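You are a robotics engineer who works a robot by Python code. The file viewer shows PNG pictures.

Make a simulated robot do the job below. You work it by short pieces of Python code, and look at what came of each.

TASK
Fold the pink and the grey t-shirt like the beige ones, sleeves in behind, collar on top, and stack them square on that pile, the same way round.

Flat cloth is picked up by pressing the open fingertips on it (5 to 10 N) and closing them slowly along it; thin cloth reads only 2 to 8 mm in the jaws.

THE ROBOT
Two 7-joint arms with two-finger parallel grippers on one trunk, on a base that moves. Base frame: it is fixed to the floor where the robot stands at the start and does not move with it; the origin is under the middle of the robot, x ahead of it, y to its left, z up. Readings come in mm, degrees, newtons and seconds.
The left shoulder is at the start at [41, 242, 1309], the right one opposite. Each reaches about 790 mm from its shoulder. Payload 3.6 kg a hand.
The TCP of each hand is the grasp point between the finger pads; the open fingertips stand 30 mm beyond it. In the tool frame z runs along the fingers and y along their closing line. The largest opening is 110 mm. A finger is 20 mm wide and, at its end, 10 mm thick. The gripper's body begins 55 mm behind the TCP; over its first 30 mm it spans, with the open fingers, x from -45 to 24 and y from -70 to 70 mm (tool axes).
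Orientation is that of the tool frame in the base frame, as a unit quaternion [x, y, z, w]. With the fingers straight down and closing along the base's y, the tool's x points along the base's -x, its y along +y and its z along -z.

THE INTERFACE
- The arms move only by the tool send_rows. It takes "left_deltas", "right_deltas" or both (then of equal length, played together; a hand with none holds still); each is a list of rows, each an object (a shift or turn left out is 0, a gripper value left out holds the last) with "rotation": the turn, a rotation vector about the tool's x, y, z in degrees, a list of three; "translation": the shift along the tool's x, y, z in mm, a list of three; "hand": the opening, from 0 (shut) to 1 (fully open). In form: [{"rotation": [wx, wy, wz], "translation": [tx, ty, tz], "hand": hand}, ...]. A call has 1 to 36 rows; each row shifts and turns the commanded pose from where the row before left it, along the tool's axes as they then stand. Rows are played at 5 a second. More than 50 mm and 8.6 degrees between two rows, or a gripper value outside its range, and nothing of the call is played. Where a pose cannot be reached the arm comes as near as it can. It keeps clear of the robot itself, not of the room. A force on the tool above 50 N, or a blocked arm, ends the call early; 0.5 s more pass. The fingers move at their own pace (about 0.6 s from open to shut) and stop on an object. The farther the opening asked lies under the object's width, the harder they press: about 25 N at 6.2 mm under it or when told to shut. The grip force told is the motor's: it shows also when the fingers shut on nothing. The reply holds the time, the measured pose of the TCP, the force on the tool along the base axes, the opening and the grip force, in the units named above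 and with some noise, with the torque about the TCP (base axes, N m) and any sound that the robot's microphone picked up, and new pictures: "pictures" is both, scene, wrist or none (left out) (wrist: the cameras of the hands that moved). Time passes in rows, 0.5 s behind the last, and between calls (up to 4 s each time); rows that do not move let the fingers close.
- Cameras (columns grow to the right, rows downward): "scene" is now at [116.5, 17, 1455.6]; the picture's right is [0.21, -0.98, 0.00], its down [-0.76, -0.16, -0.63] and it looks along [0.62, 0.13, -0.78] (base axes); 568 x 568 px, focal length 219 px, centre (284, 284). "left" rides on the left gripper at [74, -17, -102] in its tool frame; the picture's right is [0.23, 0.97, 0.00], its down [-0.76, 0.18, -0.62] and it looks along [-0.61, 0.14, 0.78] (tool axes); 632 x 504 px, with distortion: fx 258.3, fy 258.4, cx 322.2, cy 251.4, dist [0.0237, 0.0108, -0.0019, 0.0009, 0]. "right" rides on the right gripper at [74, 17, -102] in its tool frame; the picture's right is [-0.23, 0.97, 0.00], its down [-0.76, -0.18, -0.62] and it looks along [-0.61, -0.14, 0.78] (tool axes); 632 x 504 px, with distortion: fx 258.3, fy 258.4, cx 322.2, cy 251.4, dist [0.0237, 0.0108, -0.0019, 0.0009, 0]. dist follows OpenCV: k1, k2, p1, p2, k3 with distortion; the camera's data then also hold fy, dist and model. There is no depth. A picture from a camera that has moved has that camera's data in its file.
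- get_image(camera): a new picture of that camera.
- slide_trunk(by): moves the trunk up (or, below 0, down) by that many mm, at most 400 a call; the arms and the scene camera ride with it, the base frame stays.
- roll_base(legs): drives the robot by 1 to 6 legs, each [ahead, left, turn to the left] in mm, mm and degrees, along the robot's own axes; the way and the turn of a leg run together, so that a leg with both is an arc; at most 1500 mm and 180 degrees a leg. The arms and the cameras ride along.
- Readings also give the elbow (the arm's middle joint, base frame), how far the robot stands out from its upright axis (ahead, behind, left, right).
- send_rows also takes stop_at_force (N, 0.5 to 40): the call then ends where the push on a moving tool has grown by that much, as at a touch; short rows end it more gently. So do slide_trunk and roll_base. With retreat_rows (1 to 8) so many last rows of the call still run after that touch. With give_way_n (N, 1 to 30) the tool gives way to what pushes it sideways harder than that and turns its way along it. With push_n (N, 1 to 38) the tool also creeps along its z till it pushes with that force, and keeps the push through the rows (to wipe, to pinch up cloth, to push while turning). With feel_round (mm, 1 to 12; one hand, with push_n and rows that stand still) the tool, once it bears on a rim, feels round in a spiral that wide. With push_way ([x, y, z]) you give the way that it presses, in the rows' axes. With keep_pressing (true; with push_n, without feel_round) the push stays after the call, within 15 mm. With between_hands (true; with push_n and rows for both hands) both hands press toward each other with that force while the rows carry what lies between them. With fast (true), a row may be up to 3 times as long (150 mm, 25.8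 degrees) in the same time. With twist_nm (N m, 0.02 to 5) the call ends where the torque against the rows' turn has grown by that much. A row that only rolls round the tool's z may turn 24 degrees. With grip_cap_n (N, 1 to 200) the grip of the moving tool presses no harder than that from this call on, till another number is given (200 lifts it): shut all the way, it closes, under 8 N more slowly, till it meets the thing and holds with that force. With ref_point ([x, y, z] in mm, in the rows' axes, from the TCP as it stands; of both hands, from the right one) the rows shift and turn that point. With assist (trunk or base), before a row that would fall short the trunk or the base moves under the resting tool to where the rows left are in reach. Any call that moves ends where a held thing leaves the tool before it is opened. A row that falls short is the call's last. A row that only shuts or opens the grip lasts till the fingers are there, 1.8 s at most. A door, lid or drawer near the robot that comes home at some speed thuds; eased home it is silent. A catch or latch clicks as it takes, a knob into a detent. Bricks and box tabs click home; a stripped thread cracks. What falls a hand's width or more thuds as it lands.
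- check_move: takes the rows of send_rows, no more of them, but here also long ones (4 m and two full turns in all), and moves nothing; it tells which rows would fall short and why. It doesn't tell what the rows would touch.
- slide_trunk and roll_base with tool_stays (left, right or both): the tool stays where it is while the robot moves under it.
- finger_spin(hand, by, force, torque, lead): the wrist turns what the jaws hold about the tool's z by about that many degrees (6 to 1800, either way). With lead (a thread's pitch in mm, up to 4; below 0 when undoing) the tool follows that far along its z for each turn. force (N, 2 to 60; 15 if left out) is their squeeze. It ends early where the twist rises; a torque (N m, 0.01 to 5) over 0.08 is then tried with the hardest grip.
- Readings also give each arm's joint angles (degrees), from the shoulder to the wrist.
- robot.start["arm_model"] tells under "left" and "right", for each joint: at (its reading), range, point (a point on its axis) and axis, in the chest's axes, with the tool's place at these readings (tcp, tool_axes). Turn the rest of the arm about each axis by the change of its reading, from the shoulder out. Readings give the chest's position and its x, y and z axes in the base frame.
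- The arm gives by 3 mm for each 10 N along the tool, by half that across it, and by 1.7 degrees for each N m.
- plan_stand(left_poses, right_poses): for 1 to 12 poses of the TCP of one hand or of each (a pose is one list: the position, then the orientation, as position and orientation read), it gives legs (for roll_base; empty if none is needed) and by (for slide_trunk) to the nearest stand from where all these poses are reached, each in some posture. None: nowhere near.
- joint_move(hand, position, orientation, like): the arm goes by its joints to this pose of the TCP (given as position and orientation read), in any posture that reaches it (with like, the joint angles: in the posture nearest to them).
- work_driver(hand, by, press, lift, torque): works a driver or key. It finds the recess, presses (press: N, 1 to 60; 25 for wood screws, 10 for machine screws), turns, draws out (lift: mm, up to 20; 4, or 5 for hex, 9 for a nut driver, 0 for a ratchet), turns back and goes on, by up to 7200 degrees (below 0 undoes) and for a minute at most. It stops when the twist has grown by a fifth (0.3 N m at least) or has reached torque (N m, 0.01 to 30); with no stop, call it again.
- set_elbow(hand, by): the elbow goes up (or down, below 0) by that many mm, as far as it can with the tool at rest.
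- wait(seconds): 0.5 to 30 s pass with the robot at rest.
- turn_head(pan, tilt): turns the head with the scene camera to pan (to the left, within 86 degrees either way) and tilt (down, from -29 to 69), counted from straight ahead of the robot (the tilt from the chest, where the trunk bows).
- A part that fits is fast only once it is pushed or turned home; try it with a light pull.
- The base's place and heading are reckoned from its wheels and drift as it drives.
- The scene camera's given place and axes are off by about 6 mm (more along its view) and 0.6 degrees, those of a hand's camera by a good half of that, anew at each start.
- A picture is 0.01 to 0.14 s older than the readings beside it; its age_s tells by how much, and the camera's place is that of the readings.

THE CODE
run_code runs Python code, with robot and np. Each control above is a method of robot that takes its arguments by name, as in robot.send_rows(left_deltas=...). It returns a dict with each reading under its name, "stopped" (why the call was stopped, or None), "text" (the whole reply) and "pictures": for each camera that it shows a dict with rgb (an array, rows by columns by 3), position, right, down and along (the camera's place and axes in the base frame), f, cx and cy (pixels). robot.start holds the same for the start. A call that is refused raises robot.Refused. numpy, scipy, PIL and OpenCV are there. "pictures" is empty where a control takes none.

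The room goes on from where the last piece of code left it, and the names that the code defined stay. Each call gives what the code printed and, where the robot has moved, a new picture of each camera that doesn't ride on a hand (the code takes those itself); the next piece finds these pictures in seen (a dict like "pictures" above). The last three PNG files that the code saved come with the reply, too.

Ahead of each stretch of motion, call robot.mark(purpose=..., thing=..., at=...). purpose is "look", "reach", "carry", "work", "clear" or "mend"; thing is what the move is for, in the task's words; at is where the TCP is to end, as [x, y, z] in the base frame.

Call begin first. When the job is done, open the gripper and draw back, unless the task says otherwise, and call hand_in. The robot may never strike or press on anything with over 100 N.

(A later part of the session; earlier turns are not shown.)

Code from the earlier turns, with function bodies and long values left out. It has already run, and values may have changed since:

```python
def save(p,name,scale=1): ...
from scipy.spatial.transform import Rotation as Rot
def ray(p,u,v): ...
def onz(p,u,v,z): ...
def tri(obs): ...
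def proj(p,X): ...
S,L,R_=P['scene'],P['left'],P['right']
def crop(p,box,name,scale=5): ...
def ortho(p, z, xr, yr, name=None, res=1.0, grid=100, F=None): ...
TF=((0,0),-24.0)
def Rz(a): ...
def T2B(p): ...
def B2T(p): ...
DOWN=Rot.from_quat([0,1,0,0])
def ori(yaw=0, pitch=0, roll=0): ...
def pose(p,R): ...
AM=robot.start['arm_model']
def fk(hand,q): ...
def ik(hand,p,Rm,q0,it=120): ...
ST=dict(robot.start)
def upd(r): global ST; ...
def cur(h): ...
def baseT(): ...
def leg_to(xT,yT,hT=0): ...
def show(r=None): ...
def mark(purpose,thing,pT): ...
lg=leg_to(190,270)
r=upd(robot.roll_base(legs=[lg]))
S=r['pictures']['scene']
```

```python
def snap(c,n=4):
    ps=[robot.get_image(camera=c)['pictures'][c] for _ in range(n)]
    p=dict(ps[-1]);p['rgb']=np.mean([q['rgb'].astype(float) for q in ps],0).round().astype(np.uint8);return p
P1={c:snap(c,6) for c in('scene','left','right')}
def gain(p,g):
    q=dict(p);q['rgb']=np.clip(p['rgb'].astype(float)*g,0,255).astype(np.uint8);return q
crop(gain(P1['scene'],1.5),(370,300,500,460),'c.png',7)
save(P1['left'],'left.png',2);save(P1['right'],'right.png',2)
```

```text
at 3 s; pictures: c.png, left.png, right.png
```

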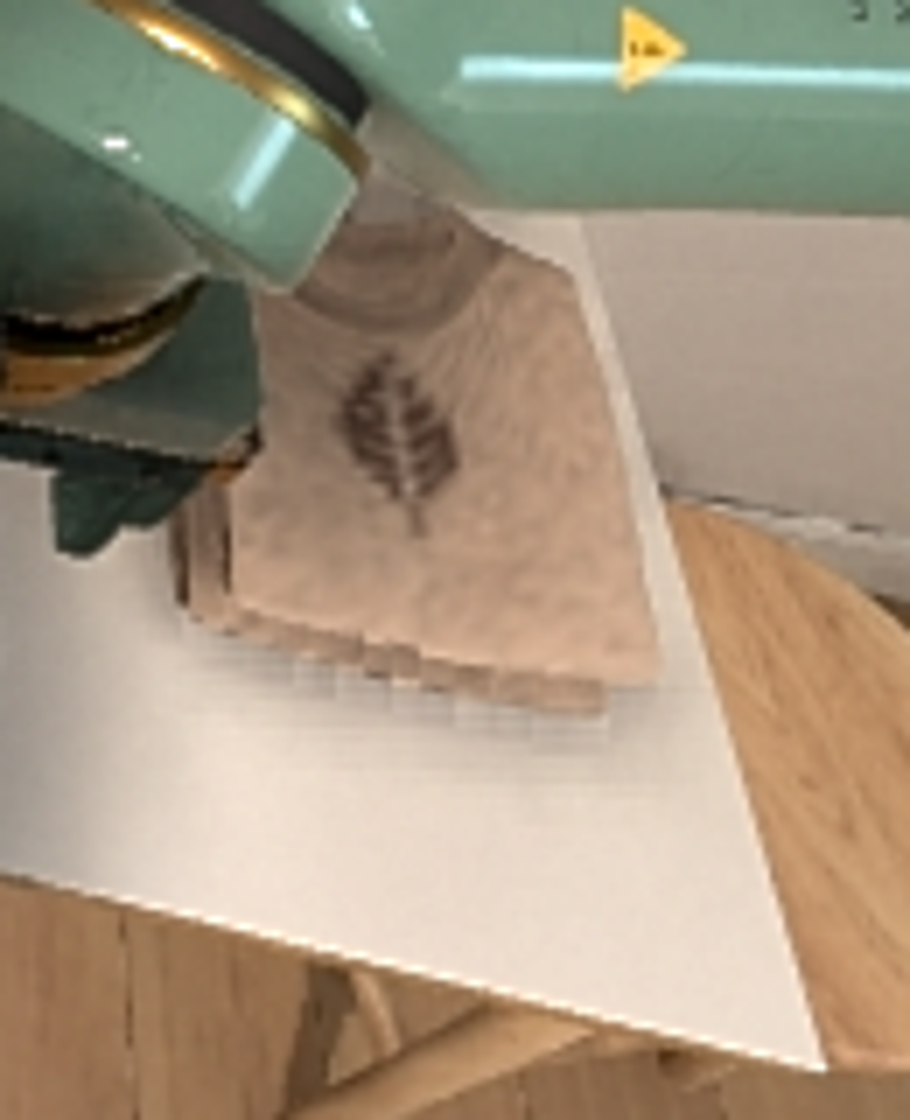

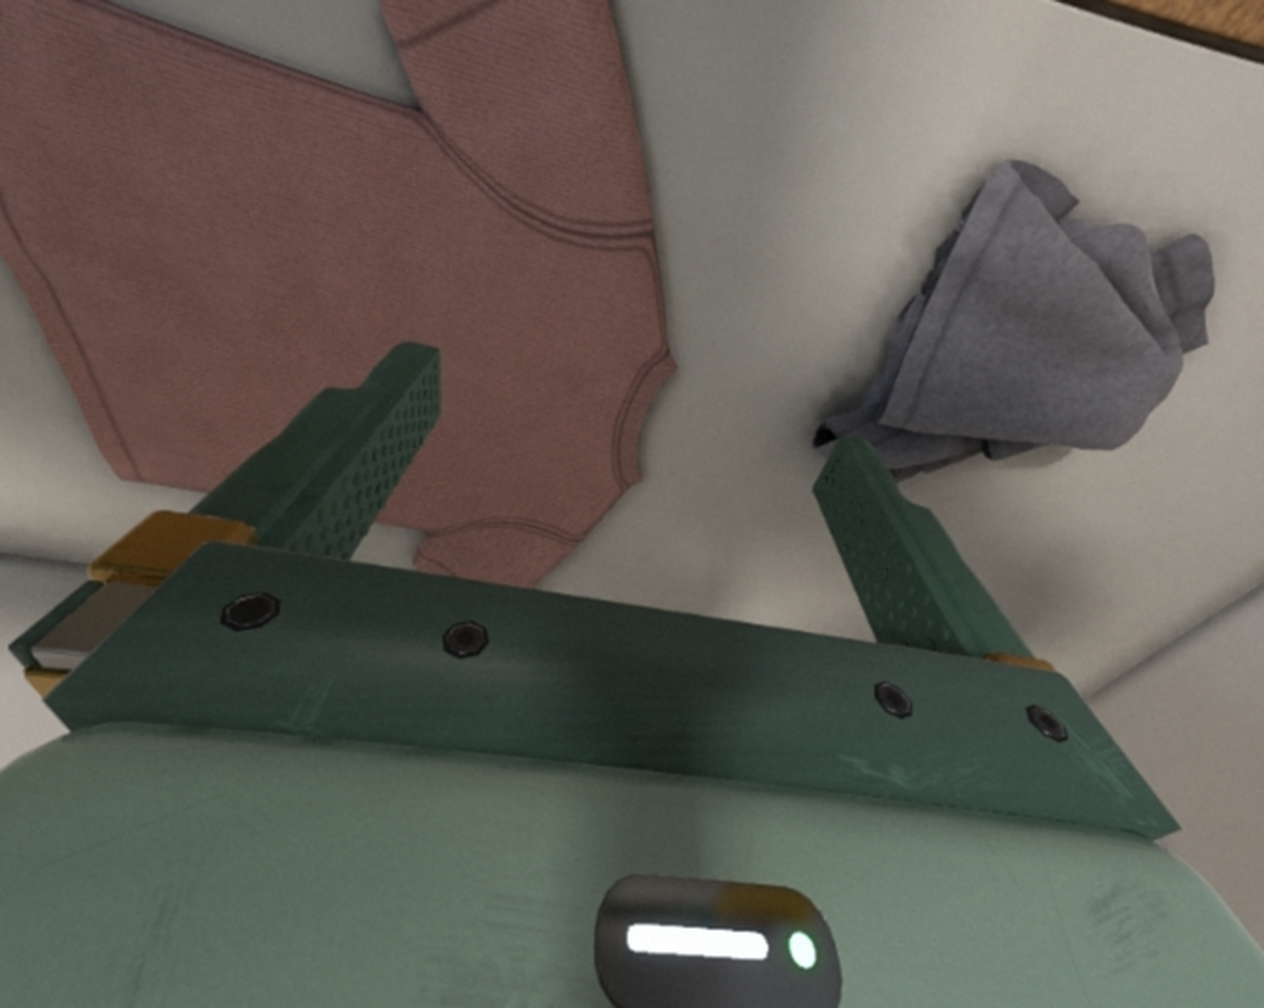

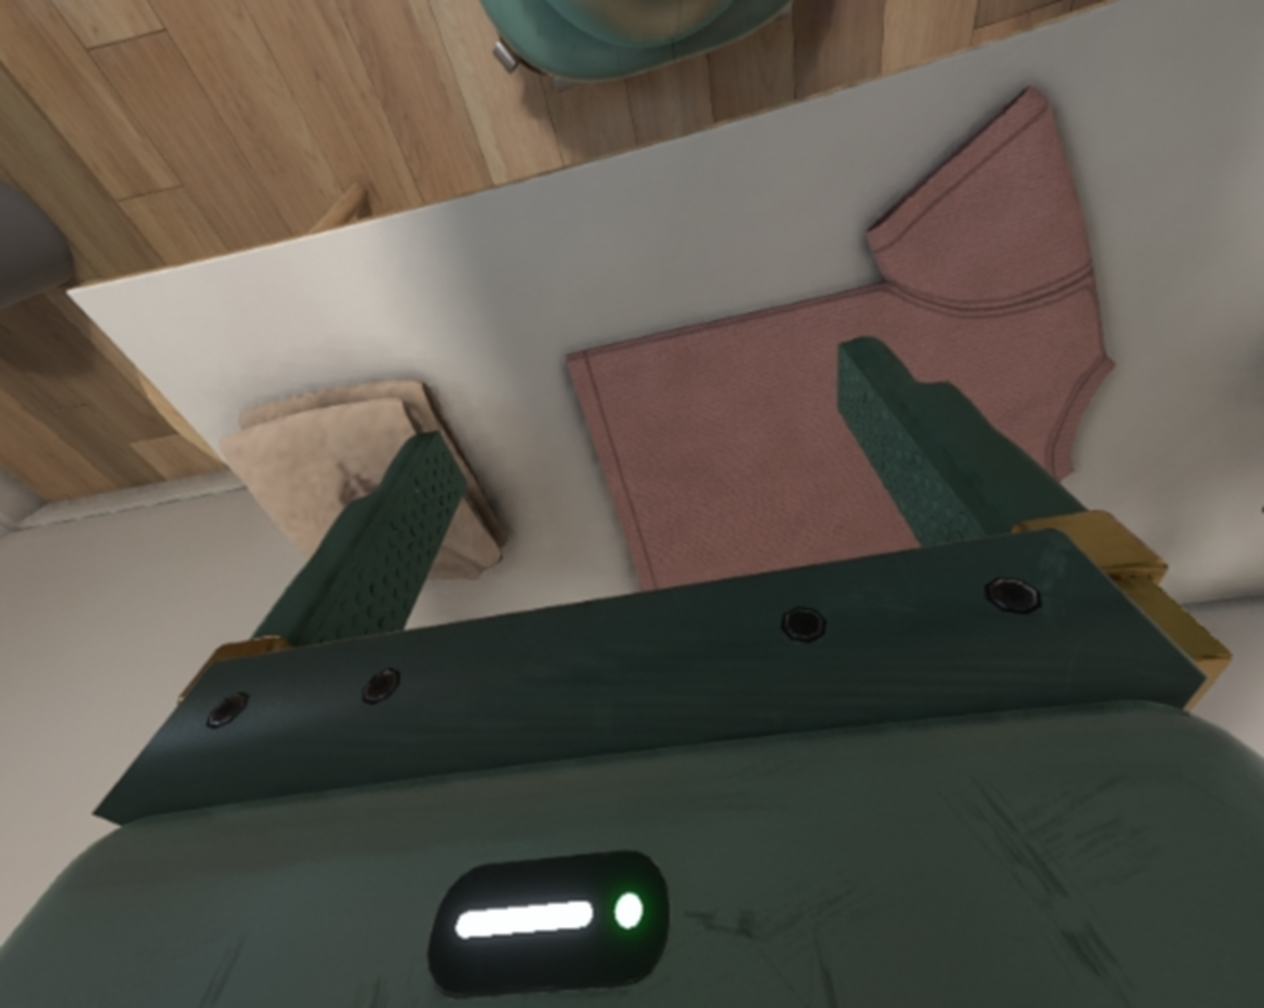

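```python
S,L,R_=P1['scene'],P1['left'],P1['right']
def triT(obs):
    x,e=tri(obs);return B2T(x).round(1),e
def onzT(p,u,v,z): return B2T(onz(p,u,v,z)).round(1)
print('collar near',triT([(L,677/2,368/2),(R_,1114/2,365/2)]))
print('collar far',triT([(L,641/2,481/2),(R_,1075/2,470/2)]))
print('armpit',triT([(L,421/2,110/2),(R_,886/2,283/2)]))
print('shoulder',triT([(L,653/2,227/2),(R_,1093/2,272/2)]))
print('table corner',triT([(S,370+826/7,300+1070/7),(R_,68/2,291/2)]))
print('pile top near right',triT([(S,370+660/7,300+682/7),(R_,222/2,440/2)]))
print('pile top near left',triT([(S,370+235/7,300+600/7),(R_,402/2,400/2)]))
print('pile low near right',triT([(S,370+603/7,300+712/7),(R_,241/2,412/2)]))
ortho(gain(R_,1.2),755,(400,1050),(-300,700),'o1.png',0.8,F=TF,grid=50);
ortho(gain(L,1.5),755,(400,1050),(0,1000),'o2.png',0.8,F=TF,grid=50);
ortho(gain(S,1.4),790,(400,900),(-300,100),'o3.png',0.5,F=TF,grid=50);
```

```text
collar near (array([642.1, 523.1, 787.6]), [3.7, 3.7])
collar far (array([740.5, 521. , 787.9]), [2.5, 2.5])
armpit (array([537.8, 358.1, 790. ]), [3.1, 3.1])
shoulder (array([561.9, 485.1, 794.7]), [5.1, 5.1])
table corner (array([ 425.7, -202.7,  765.9]), [5.0, 5.0])
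pile top near right (array([ 545.5, -174.3,  781.8]), [3.2, 3.2])
pile top near left (array([550. , -19.6, 767.7]), [1.4, 1.4])
pile low near right (array([ 535.5, -163.5,  758.9]), [4.5, 4.5])
at 3 s; pictures: o1.png, o2.png, o3.png
```

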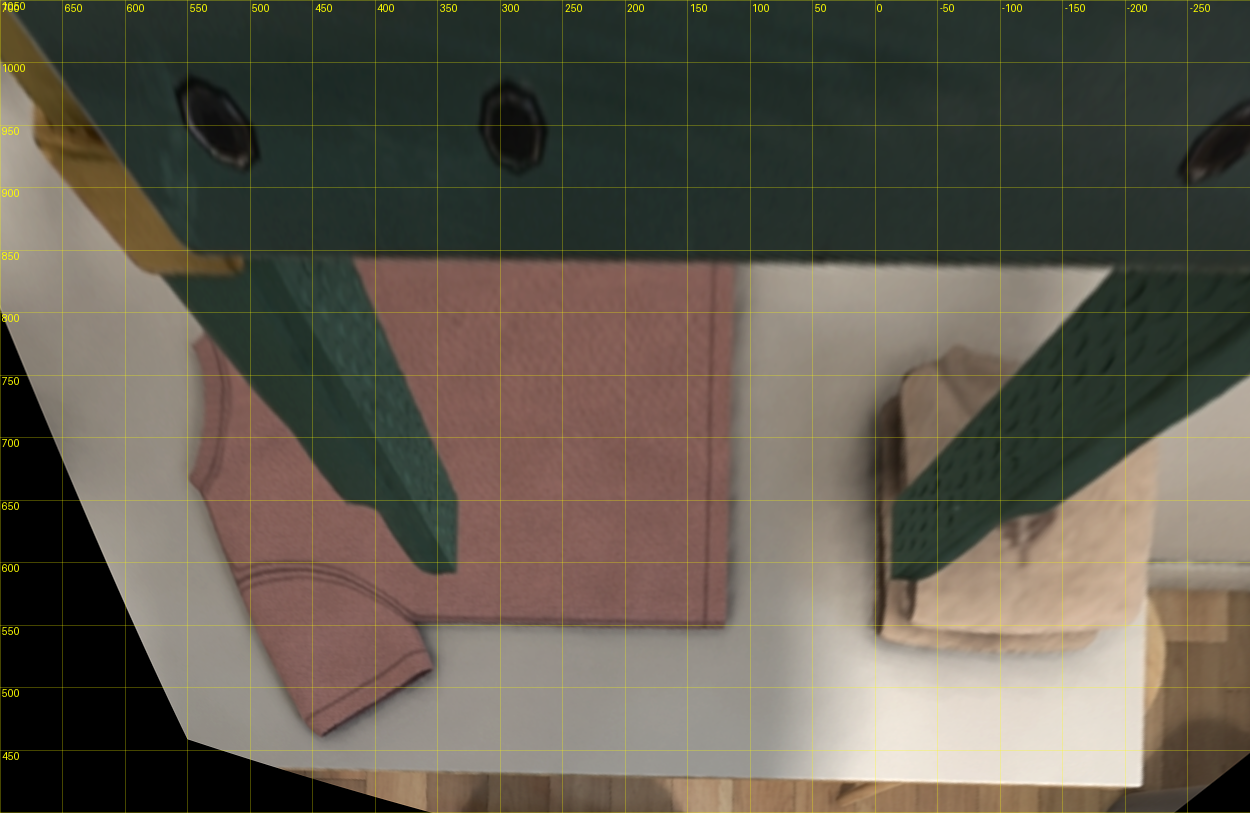

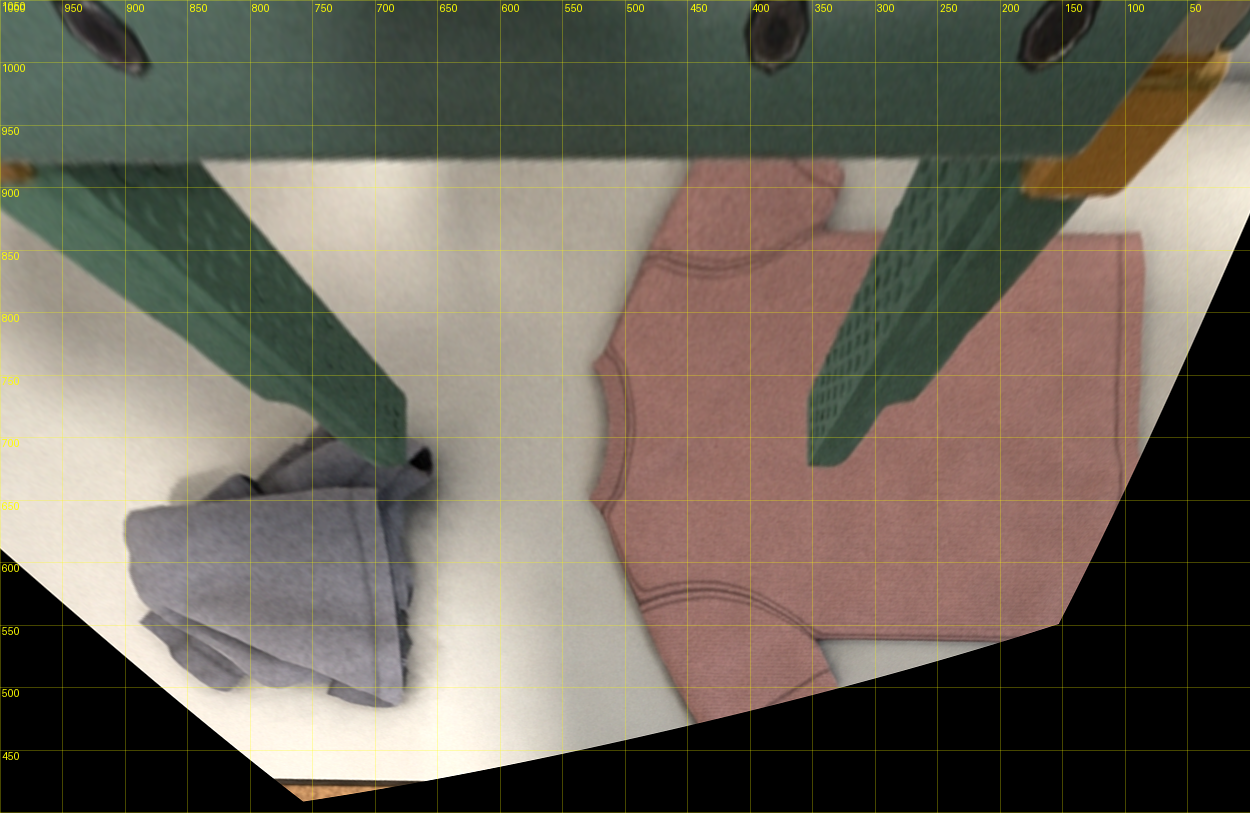

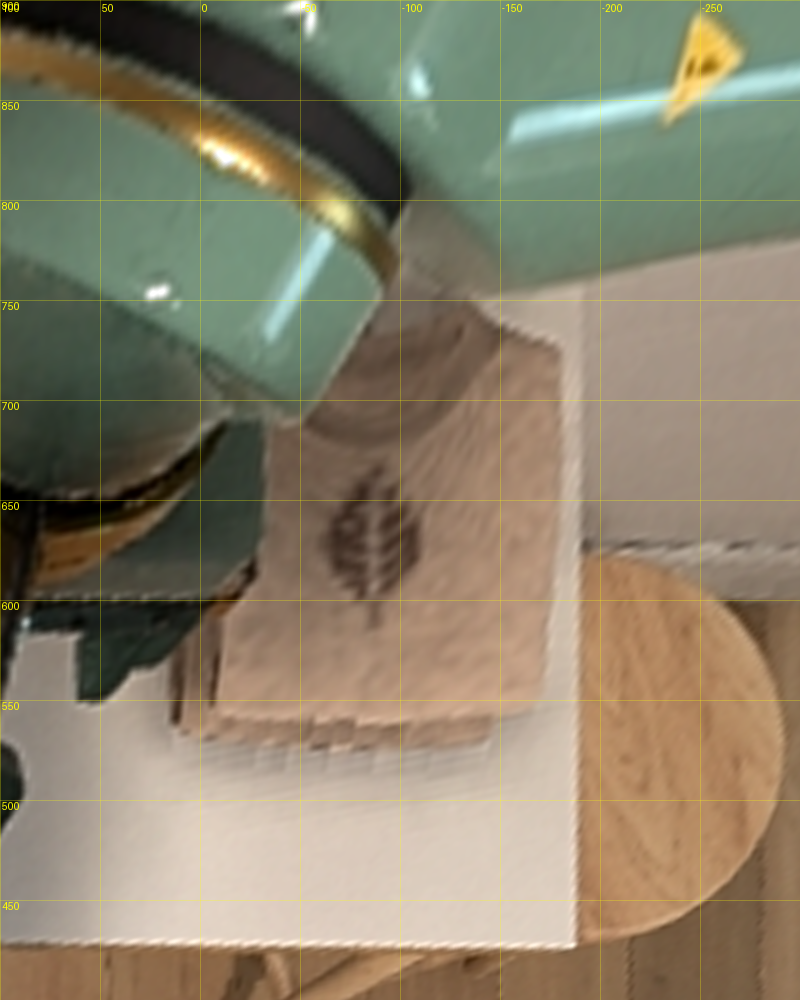

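```python
mark('reach','pink t-shirt',[572,486,903])
r=upd(robot.slide_trunk(by=-120));show(r)
P2={c:snap(c,4) for c in('scene','left','right')}
save(P2['left'],'left.png',2);save(P2['right'],'right.png',2)
```

```text
stopped: None
left [572.  486.6 904.1] z [-0. -0. -1.] y [ 0.  1. -0.] F [-0.3  0.4  0. ] w 110.2 g 0.1 q [  76   55  -84  127  106 -106  105] el [ 455.  752. 1114.]
right [478.8 204.  919.5] z [-0.07  0.   -1.  ] y [0.01 1.   0.  ] F [-0.3 -0.3  0.4] w 110.2 g 0.1 q [  83   26  -94  132 -138  110 -109] el [ 544.  -82. 1110.]
t 5.5 base [196. 270.] -0.4 chest [ 244.  272. 1190.] bow 8.3 [-303.0, 460.0]
at 5 s; pictures: scene, left.png, right.png
```

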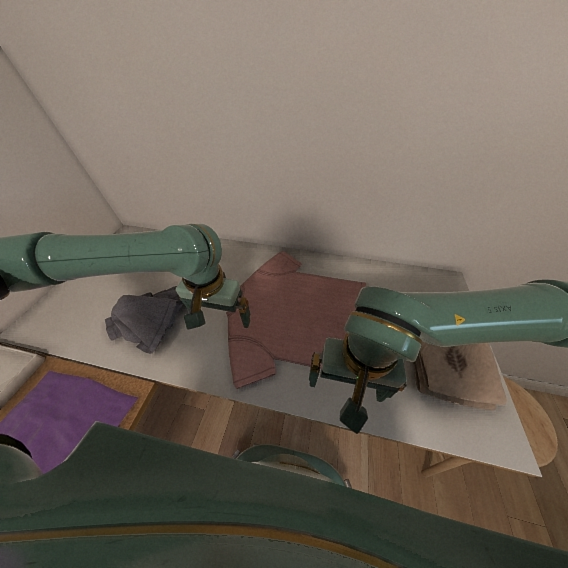

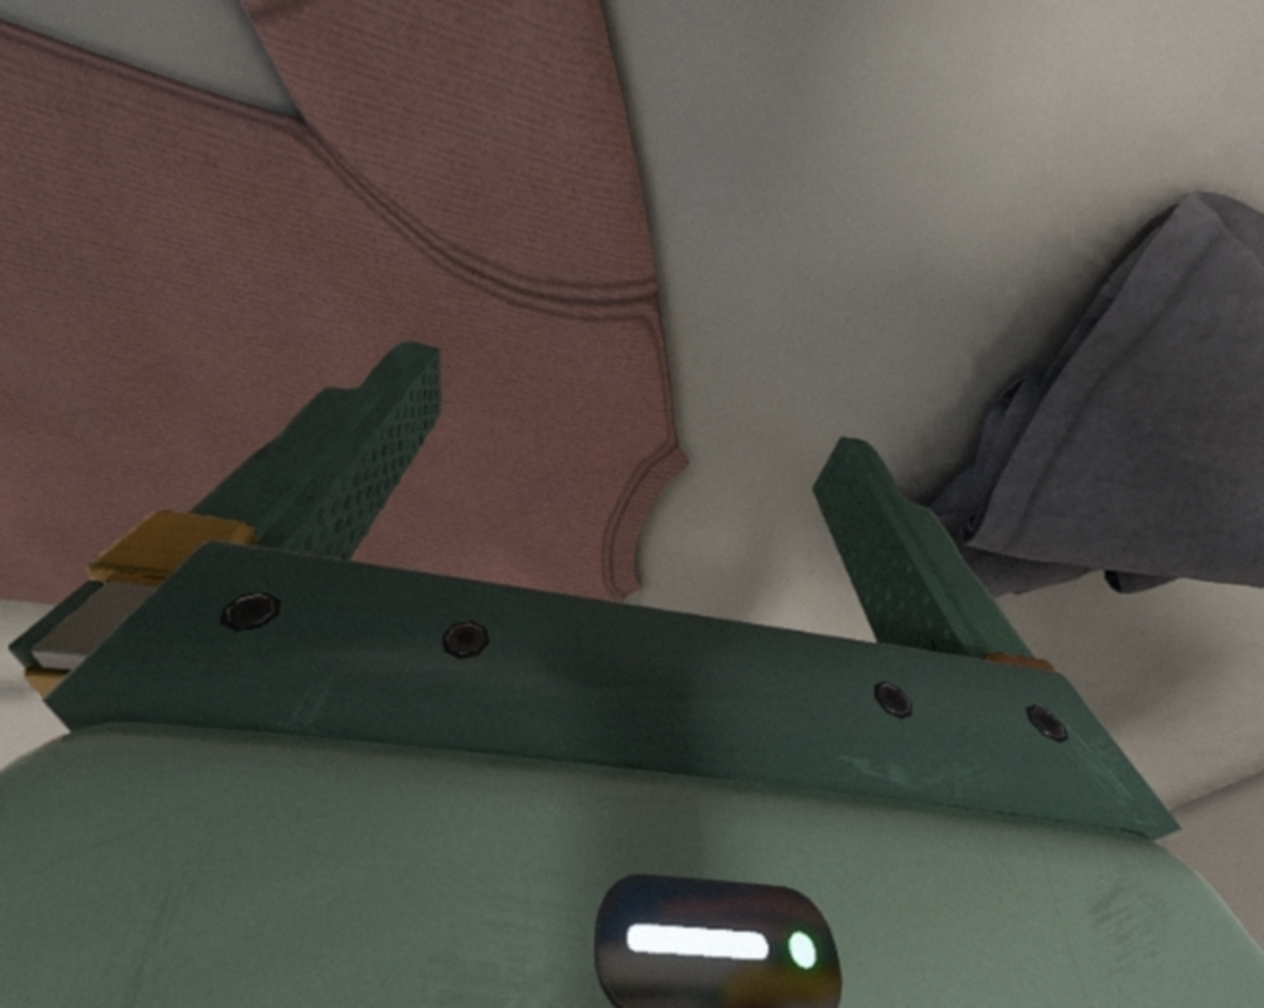

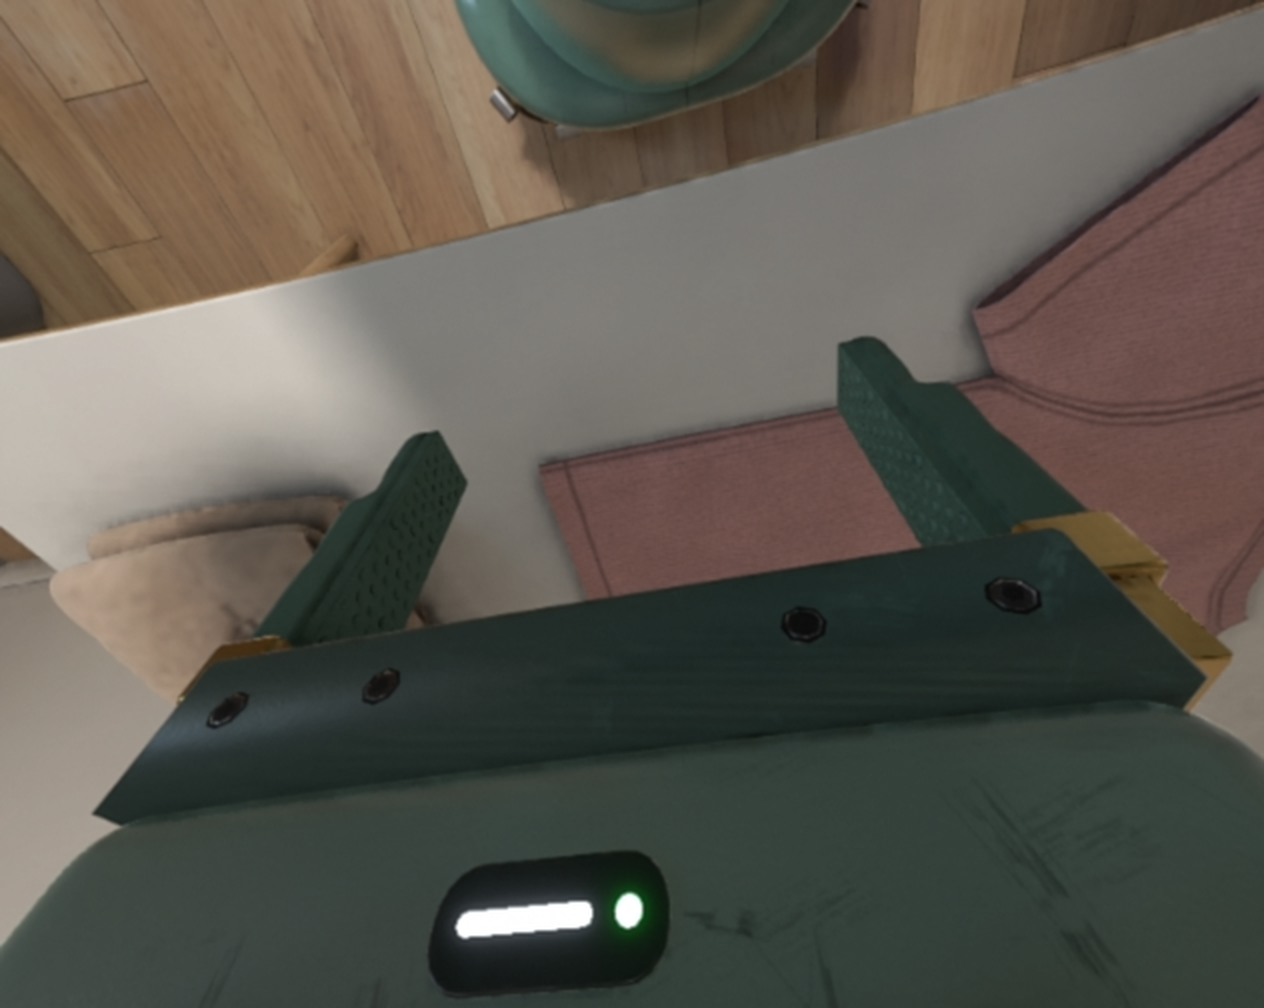

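```python
S2,L2,R2=P2['scene'],P2['left'],P2['right']
obs={
'collarN':[('left',L,677/2,368/2),('right',R_,1114/2,365/2),('left',L2,689/2,463/2),('right',R2,1248/2,620/2)][:3],
'collarF':[('left',L,641/2,481/2),('right',R_,1075/2,470/2),('left',L2,641/2,589/2),('right',R2,1248/2,620/2)],
'armpit':[('left',L,421/2,110/2),('right',R_,886/2,283/2),('left',L2,302/2,120/2),('right',R2,996/2,376/2)],
'shoulder':[('left',L,653/2,234/2),('right',R_,1093/2,275/2),('left',L2,657/2,296/2)],
'hemN':[('right',R_,566/2,355/2),('right',R2,539/2,465/2)],
'cuffLow':[('right',R_,866/2,233/2),('right',R2,973/2,311/2),('scene',S,280,373.5),('scene',S2,275.5,373.5)],
'tcorner':[('scene',S,370+826/7,300+1070/7),('right',R_,68/2,291/2),('scene',S2,541.5,476.5)],
}
for k,o in obs.items(): print(k,triT([x[1:] for x in o]))
from scipy.optimize import least_squares
def corr(p,c):
    A=np.stack([p['right'],p['down'],p['along']],1);q=dict(p)
    A2=A@Rot.from_rotvec(np.radians(c[:3])).as_matrix()
    q['right'],q['down'],q['along']=A2.T;q['position']=p['position']+A@c[3:6];return q
names=list(obs);ci={'scene':0,'left':1,'right':2}
sig=np.array([[.6,.6,.6,5,5,9],[.35,.35,.35,4,4,5],[.35,.35,.35,4,4,5]])
def res(x):
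    C=x[:18].reshape(3,6);X=x[18:].reshape(-1,3);r=list((C/sig).ravel())
    for k,Xk in zip(names,X):
        for c,p,u,v in obs[k]: r+=list((proj(corr(p,C[ci[c]]),Xk)[0][0]-[u,v])/0.8)
    z=X[:5,2];r+=list((z-z.mean())/2)
    return np.array(r)
x0=np.r_[np.zeros(18),np.concatenate([tri([x[1:] for x in obs[k]])[0] for k in names])]
s=least_squares(res,x0);print(s.cost);print(s.x[:18].reshape(3,6).round(2))
for k,X in zip(names,s.x[18:].reshape(-1,3)):print(k,B2T(X).round(1))
CAL=s.x[:18].reshape(3,6).copy()
ortho(gain(corr(S2,CAL[0]),1.4),775,(400,1050),(-300,1000),'o1.png',1,F=TF,grid=50);
ortho(gain(corr(R_,CAL[2]),1.2),775,(400,1050),(-300,700),'o2.png',0.8,F=TF,grid=50);
ortho(gain(corr(L,CAL[1]),1.5),775,(400,1050),(0,1000),'o3.png',0.8,F=TF,grid=50);
```

```text
collarN (array([642.3, 524.8, 784.2]), [2.3, 5.3, 3.0])
collarF (array([741.7, 522. , 785.8]), [2.2, 3.0, 3.7, 2.8])
armpit (array([537.7, 358.2, 787.9]), [2.5, 3.8, 3.2, 1.9])
shoulder (array([563.6, 487.4, 791.7]), [2.6, 6.5, 3.9])
hemN (array([540.3, 127.2, 777.2]), [0.2, 0.2])
cuffLow (array([504.6, 341.7, 792.7]), [0.9, 0.7, 0.8, 0.5])
tcorner (array([ 426.8, -202.6,  767.4]), [3.5, 6.4, 3.0])
6.934945894709065
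[[-0.14  0.04  0.63 -0.87  2.35 -0.79]
 [ 0.1   0.15  0.25  0.13  3.21  2.2 ]
 [ 0.37  0.18 -0.3  -1.55 -0.55 -2.4 ]]
collarN [642.5 527.  783.9]
collarF [740.  524.1 785.9]
armpit [538.  360.1 784.2]
shoulder [565.4 490.8 785.4]
hemN [533.6 129.6 784.7]
cuffLow [501.6 344.  788.3]
tcorner [ 418.9 -194.5  772.2]
at 5 s; pictures: o1.png, o2.png, o3.png
```

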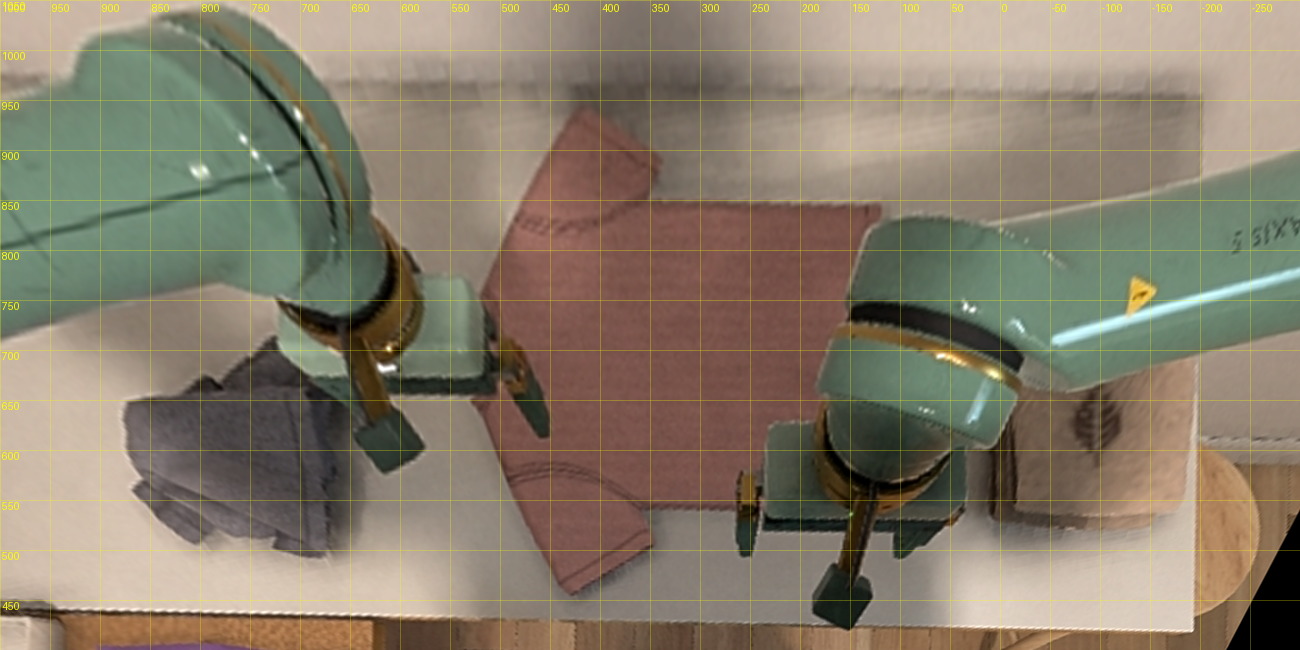

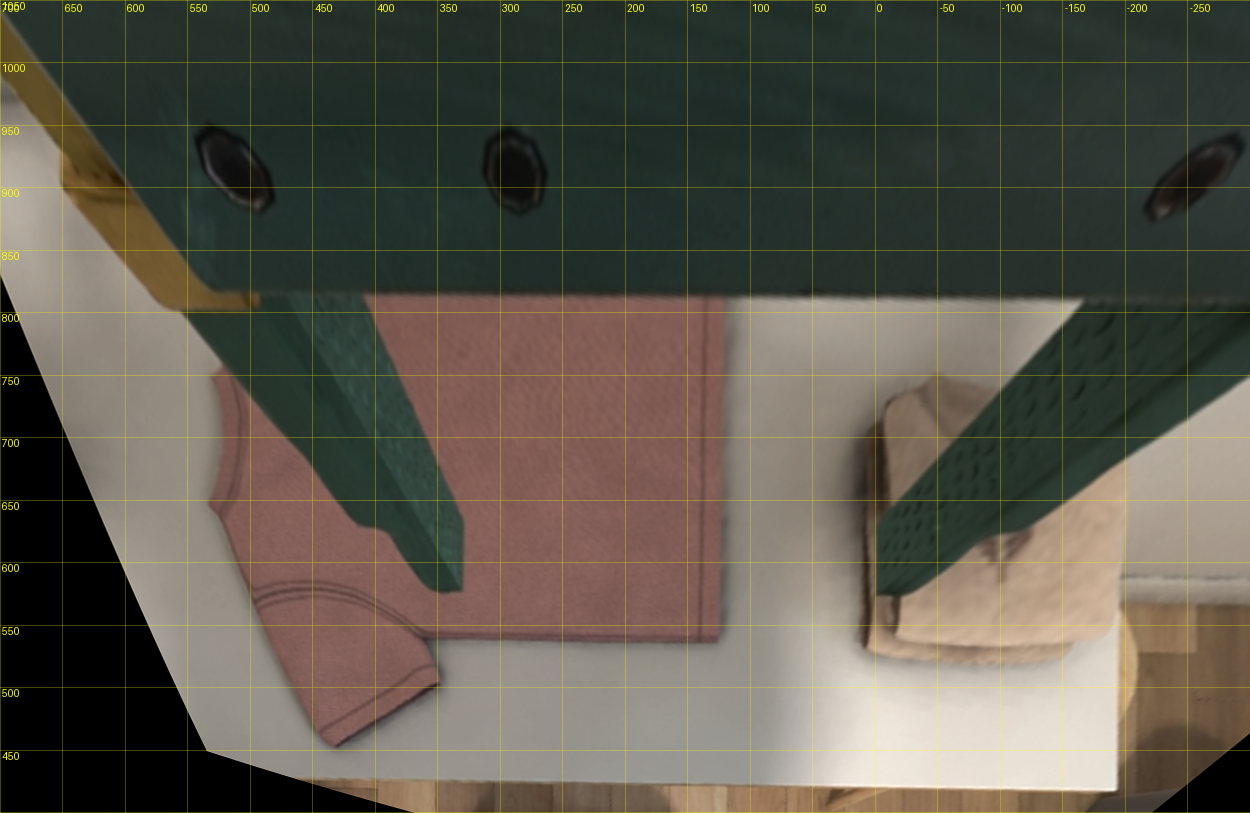

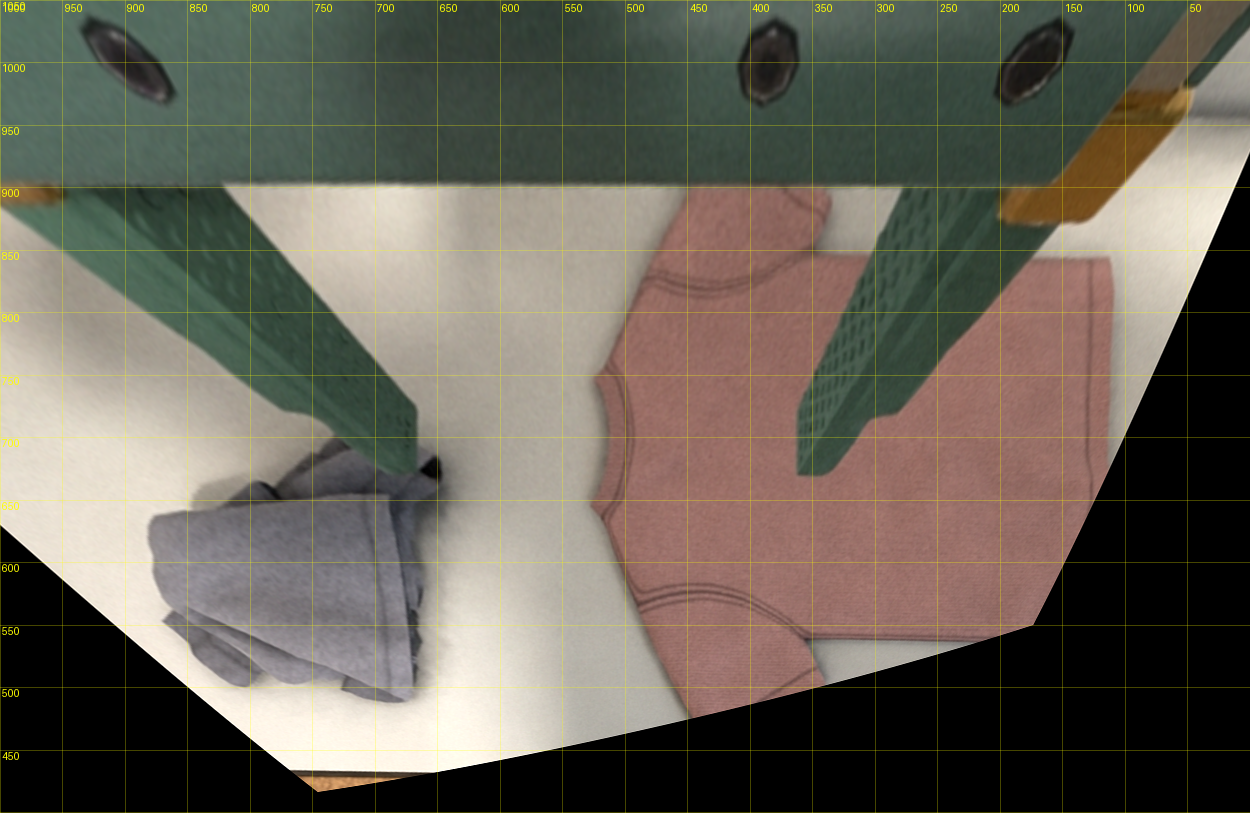

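```python
from scipy.spatial.transform import Slerp
from scipy.interpolate import PchipInterpolator
def tip(h):
    p,R=cur(h);return p+B2T(R.apply([0,0,30])),R
HAND={'left':1.0,'right':1.0}
def mkrows(h,samples,start=None):
    # samples: list of (tip point in T, Rotation in base, opening mm or None)
    p0,R0=start if start is not None else tip(h)
    p0=T2B(p0)-R0.apply([0,0,30]);rows=[]
    for p,R,w in samples:
        pb=T2B(p)-R.apply([0,0,30])
        row={'translation':[float(v) for v in R0.inv().apply(pb-p0)],'rotation':[float(v) for v in (R0.inv()*R).as_rotvec(degrees=True)]}
        if w is not None: row['hand']=float(np.clip(w/110.,0,1))
        rows.append(row);p0,R0=pb,R
    return rows
def curve(h,way,n,w=None,ease=True,start=None,knots=None):
    # smooth path through waypoints [(tip,R),...]; w=(from,to) opening or single number
    p0,R0=start if start is not None else tip(h)
    ps=np.array([p0]+[np.array(a[0],float) for a in way]);Rs=Rot.concatenate([R0]+[a[1] for a in way])
    if knots is None:
        d=np.linalg.norm(np.diff(ps,axis=0),axis=1)+np.array([(Rs[i].inv()*Rs[i+1]).magnitude() for i in range(len(way))])*120+1e-3
        k=np.r_[0,np.cumsum(d)]/d.sum()
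    else: k=np.r_[0,knots]
    k[-1]=1.0
    u=np.arange(1,n+1)/n
    if ease: u=0.45*u+0.55*(3*u*u-2*u**3)
    u=np.clip(u,0,1)
    P_=PchipInterpolator(k,ps)(u);RR=Slerp(k,Rs)(u)
    if w is None: W=[None]*n
    elif np.isscalar(w): W=[w]*n
    else: W=list(w[0]+(w[1]-w[0])*np.minimum(1,np.arange(1,n+1)/max(1,int(n*0.7))))
    return [(P_[i],RR[i],W[i]) for i in range(n)]
def args(l,r):
    a={}
    if l is not None:a['left_deltas']=mkrows('left',l)
    if r is not None:a['right_deltas']=mkrows('right',r)
    return a
def chk(l=None,r=None):
    a=args(l,r)
    for k,v in a.items(): print(k,len(v),'max step',round(max(np.linalg.norm(x['translation']) for x in v),1),round(max(np.linalg.norm(x['rotation']) for x in v),1))
    print(robot.check_move(**a)['text'])
def go(l=None,r=None,**kw):
    res=upd(robot.send_rows(**args(l,r),**kw));show(res);return res
l=curve('left',[([488,410,805],ori(0,0))],8,w=(110,38))
r_=curve('right',[([546,158,805],ori(0,0))],8,w=(110,38))
chk(l,r_)
l2=l+curve('left',[([488,410,780],ori(0,0)),([603,410,880],ori(0,-10)),([718,410,800],ori(0,-25))],12,start=l[-1][:2])
r2=r_+curve('right',[([546,158,780],ori(0,0)),([603,176,830],ori(0,-15)),([660,176,800],ori(0,-45))],12,start=r_[-1][:2])
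chk(l2,r2)
```

```text
left_deltas 8 max step 20.9 0.1
right_deltas 8 max step 18.4 0.6
every row is in reach
left_deltas 20 max step 45.7 3.3
right_deltas 20 max step 27.0 6.3
right hand would fall short: row 18, 19, 20 (row 18: joint 7 at its end (1 is at the shoulder); short by 11.0 mm and 4.0 degrees; the last pose is in reach with the trunk moved by -100.0 mm; with assist the robot looks for a place from which the rows are in reach)
at 5 s; pictures: scene
```

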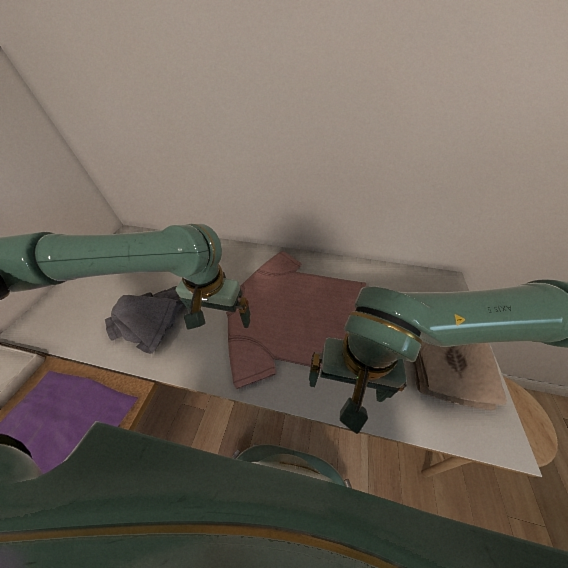

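```python
mark('reach','pink t-shirt',[488,410,835])
r=go(l,r_)
def csnap(c,n=4): return corr(snap(c,n),CAL[ci[c]])
def look3(zc=782,xr=(400,1000),yr=(-50,700),g=1.5,res=0.7):
    global V
    V={c:csnap(c) for c in('scene','left','right')}
    ortho(gain(V['scene'],g),zc,xr,yr,'o1.png',res,F=TF,grid=50)
    save(gain(V['left'],g),'left.png',2);save(gain(V['right'],g),'right.png',2)
look3()
```

```text
stopped: None
left joints allow a turn about the tool's z of: [300.0, -40.0] | right joints allow a turn about the tool's z of: [310.0, -80.0]
left [488.3 409.9 834.5] z [ 0. -0. -1.] y [-0.  1. -0.] F [-0.1  0.4  0.2] w 38.2 g 0.0 q [  66   42  -94  133   89 -107  127] el [ 479.  698. 1051.]
right [547.1 158.3 834. ] z [-0. -0. -1.] y [ 0.  1. -0.] F [-0.2 -0.2  0.2] w 38.2 g 0.0 q [  78   34 -101  120 -144   96 -120] el [ 516. -123. 1088.]
t 7.5 base [196. 270.] -0.4 chest [ 245.  272. 1189.] bow 8.4 [-303.0, 460.0]
at 7 s; pictures: scene, o1.png, left.png, right.png
```

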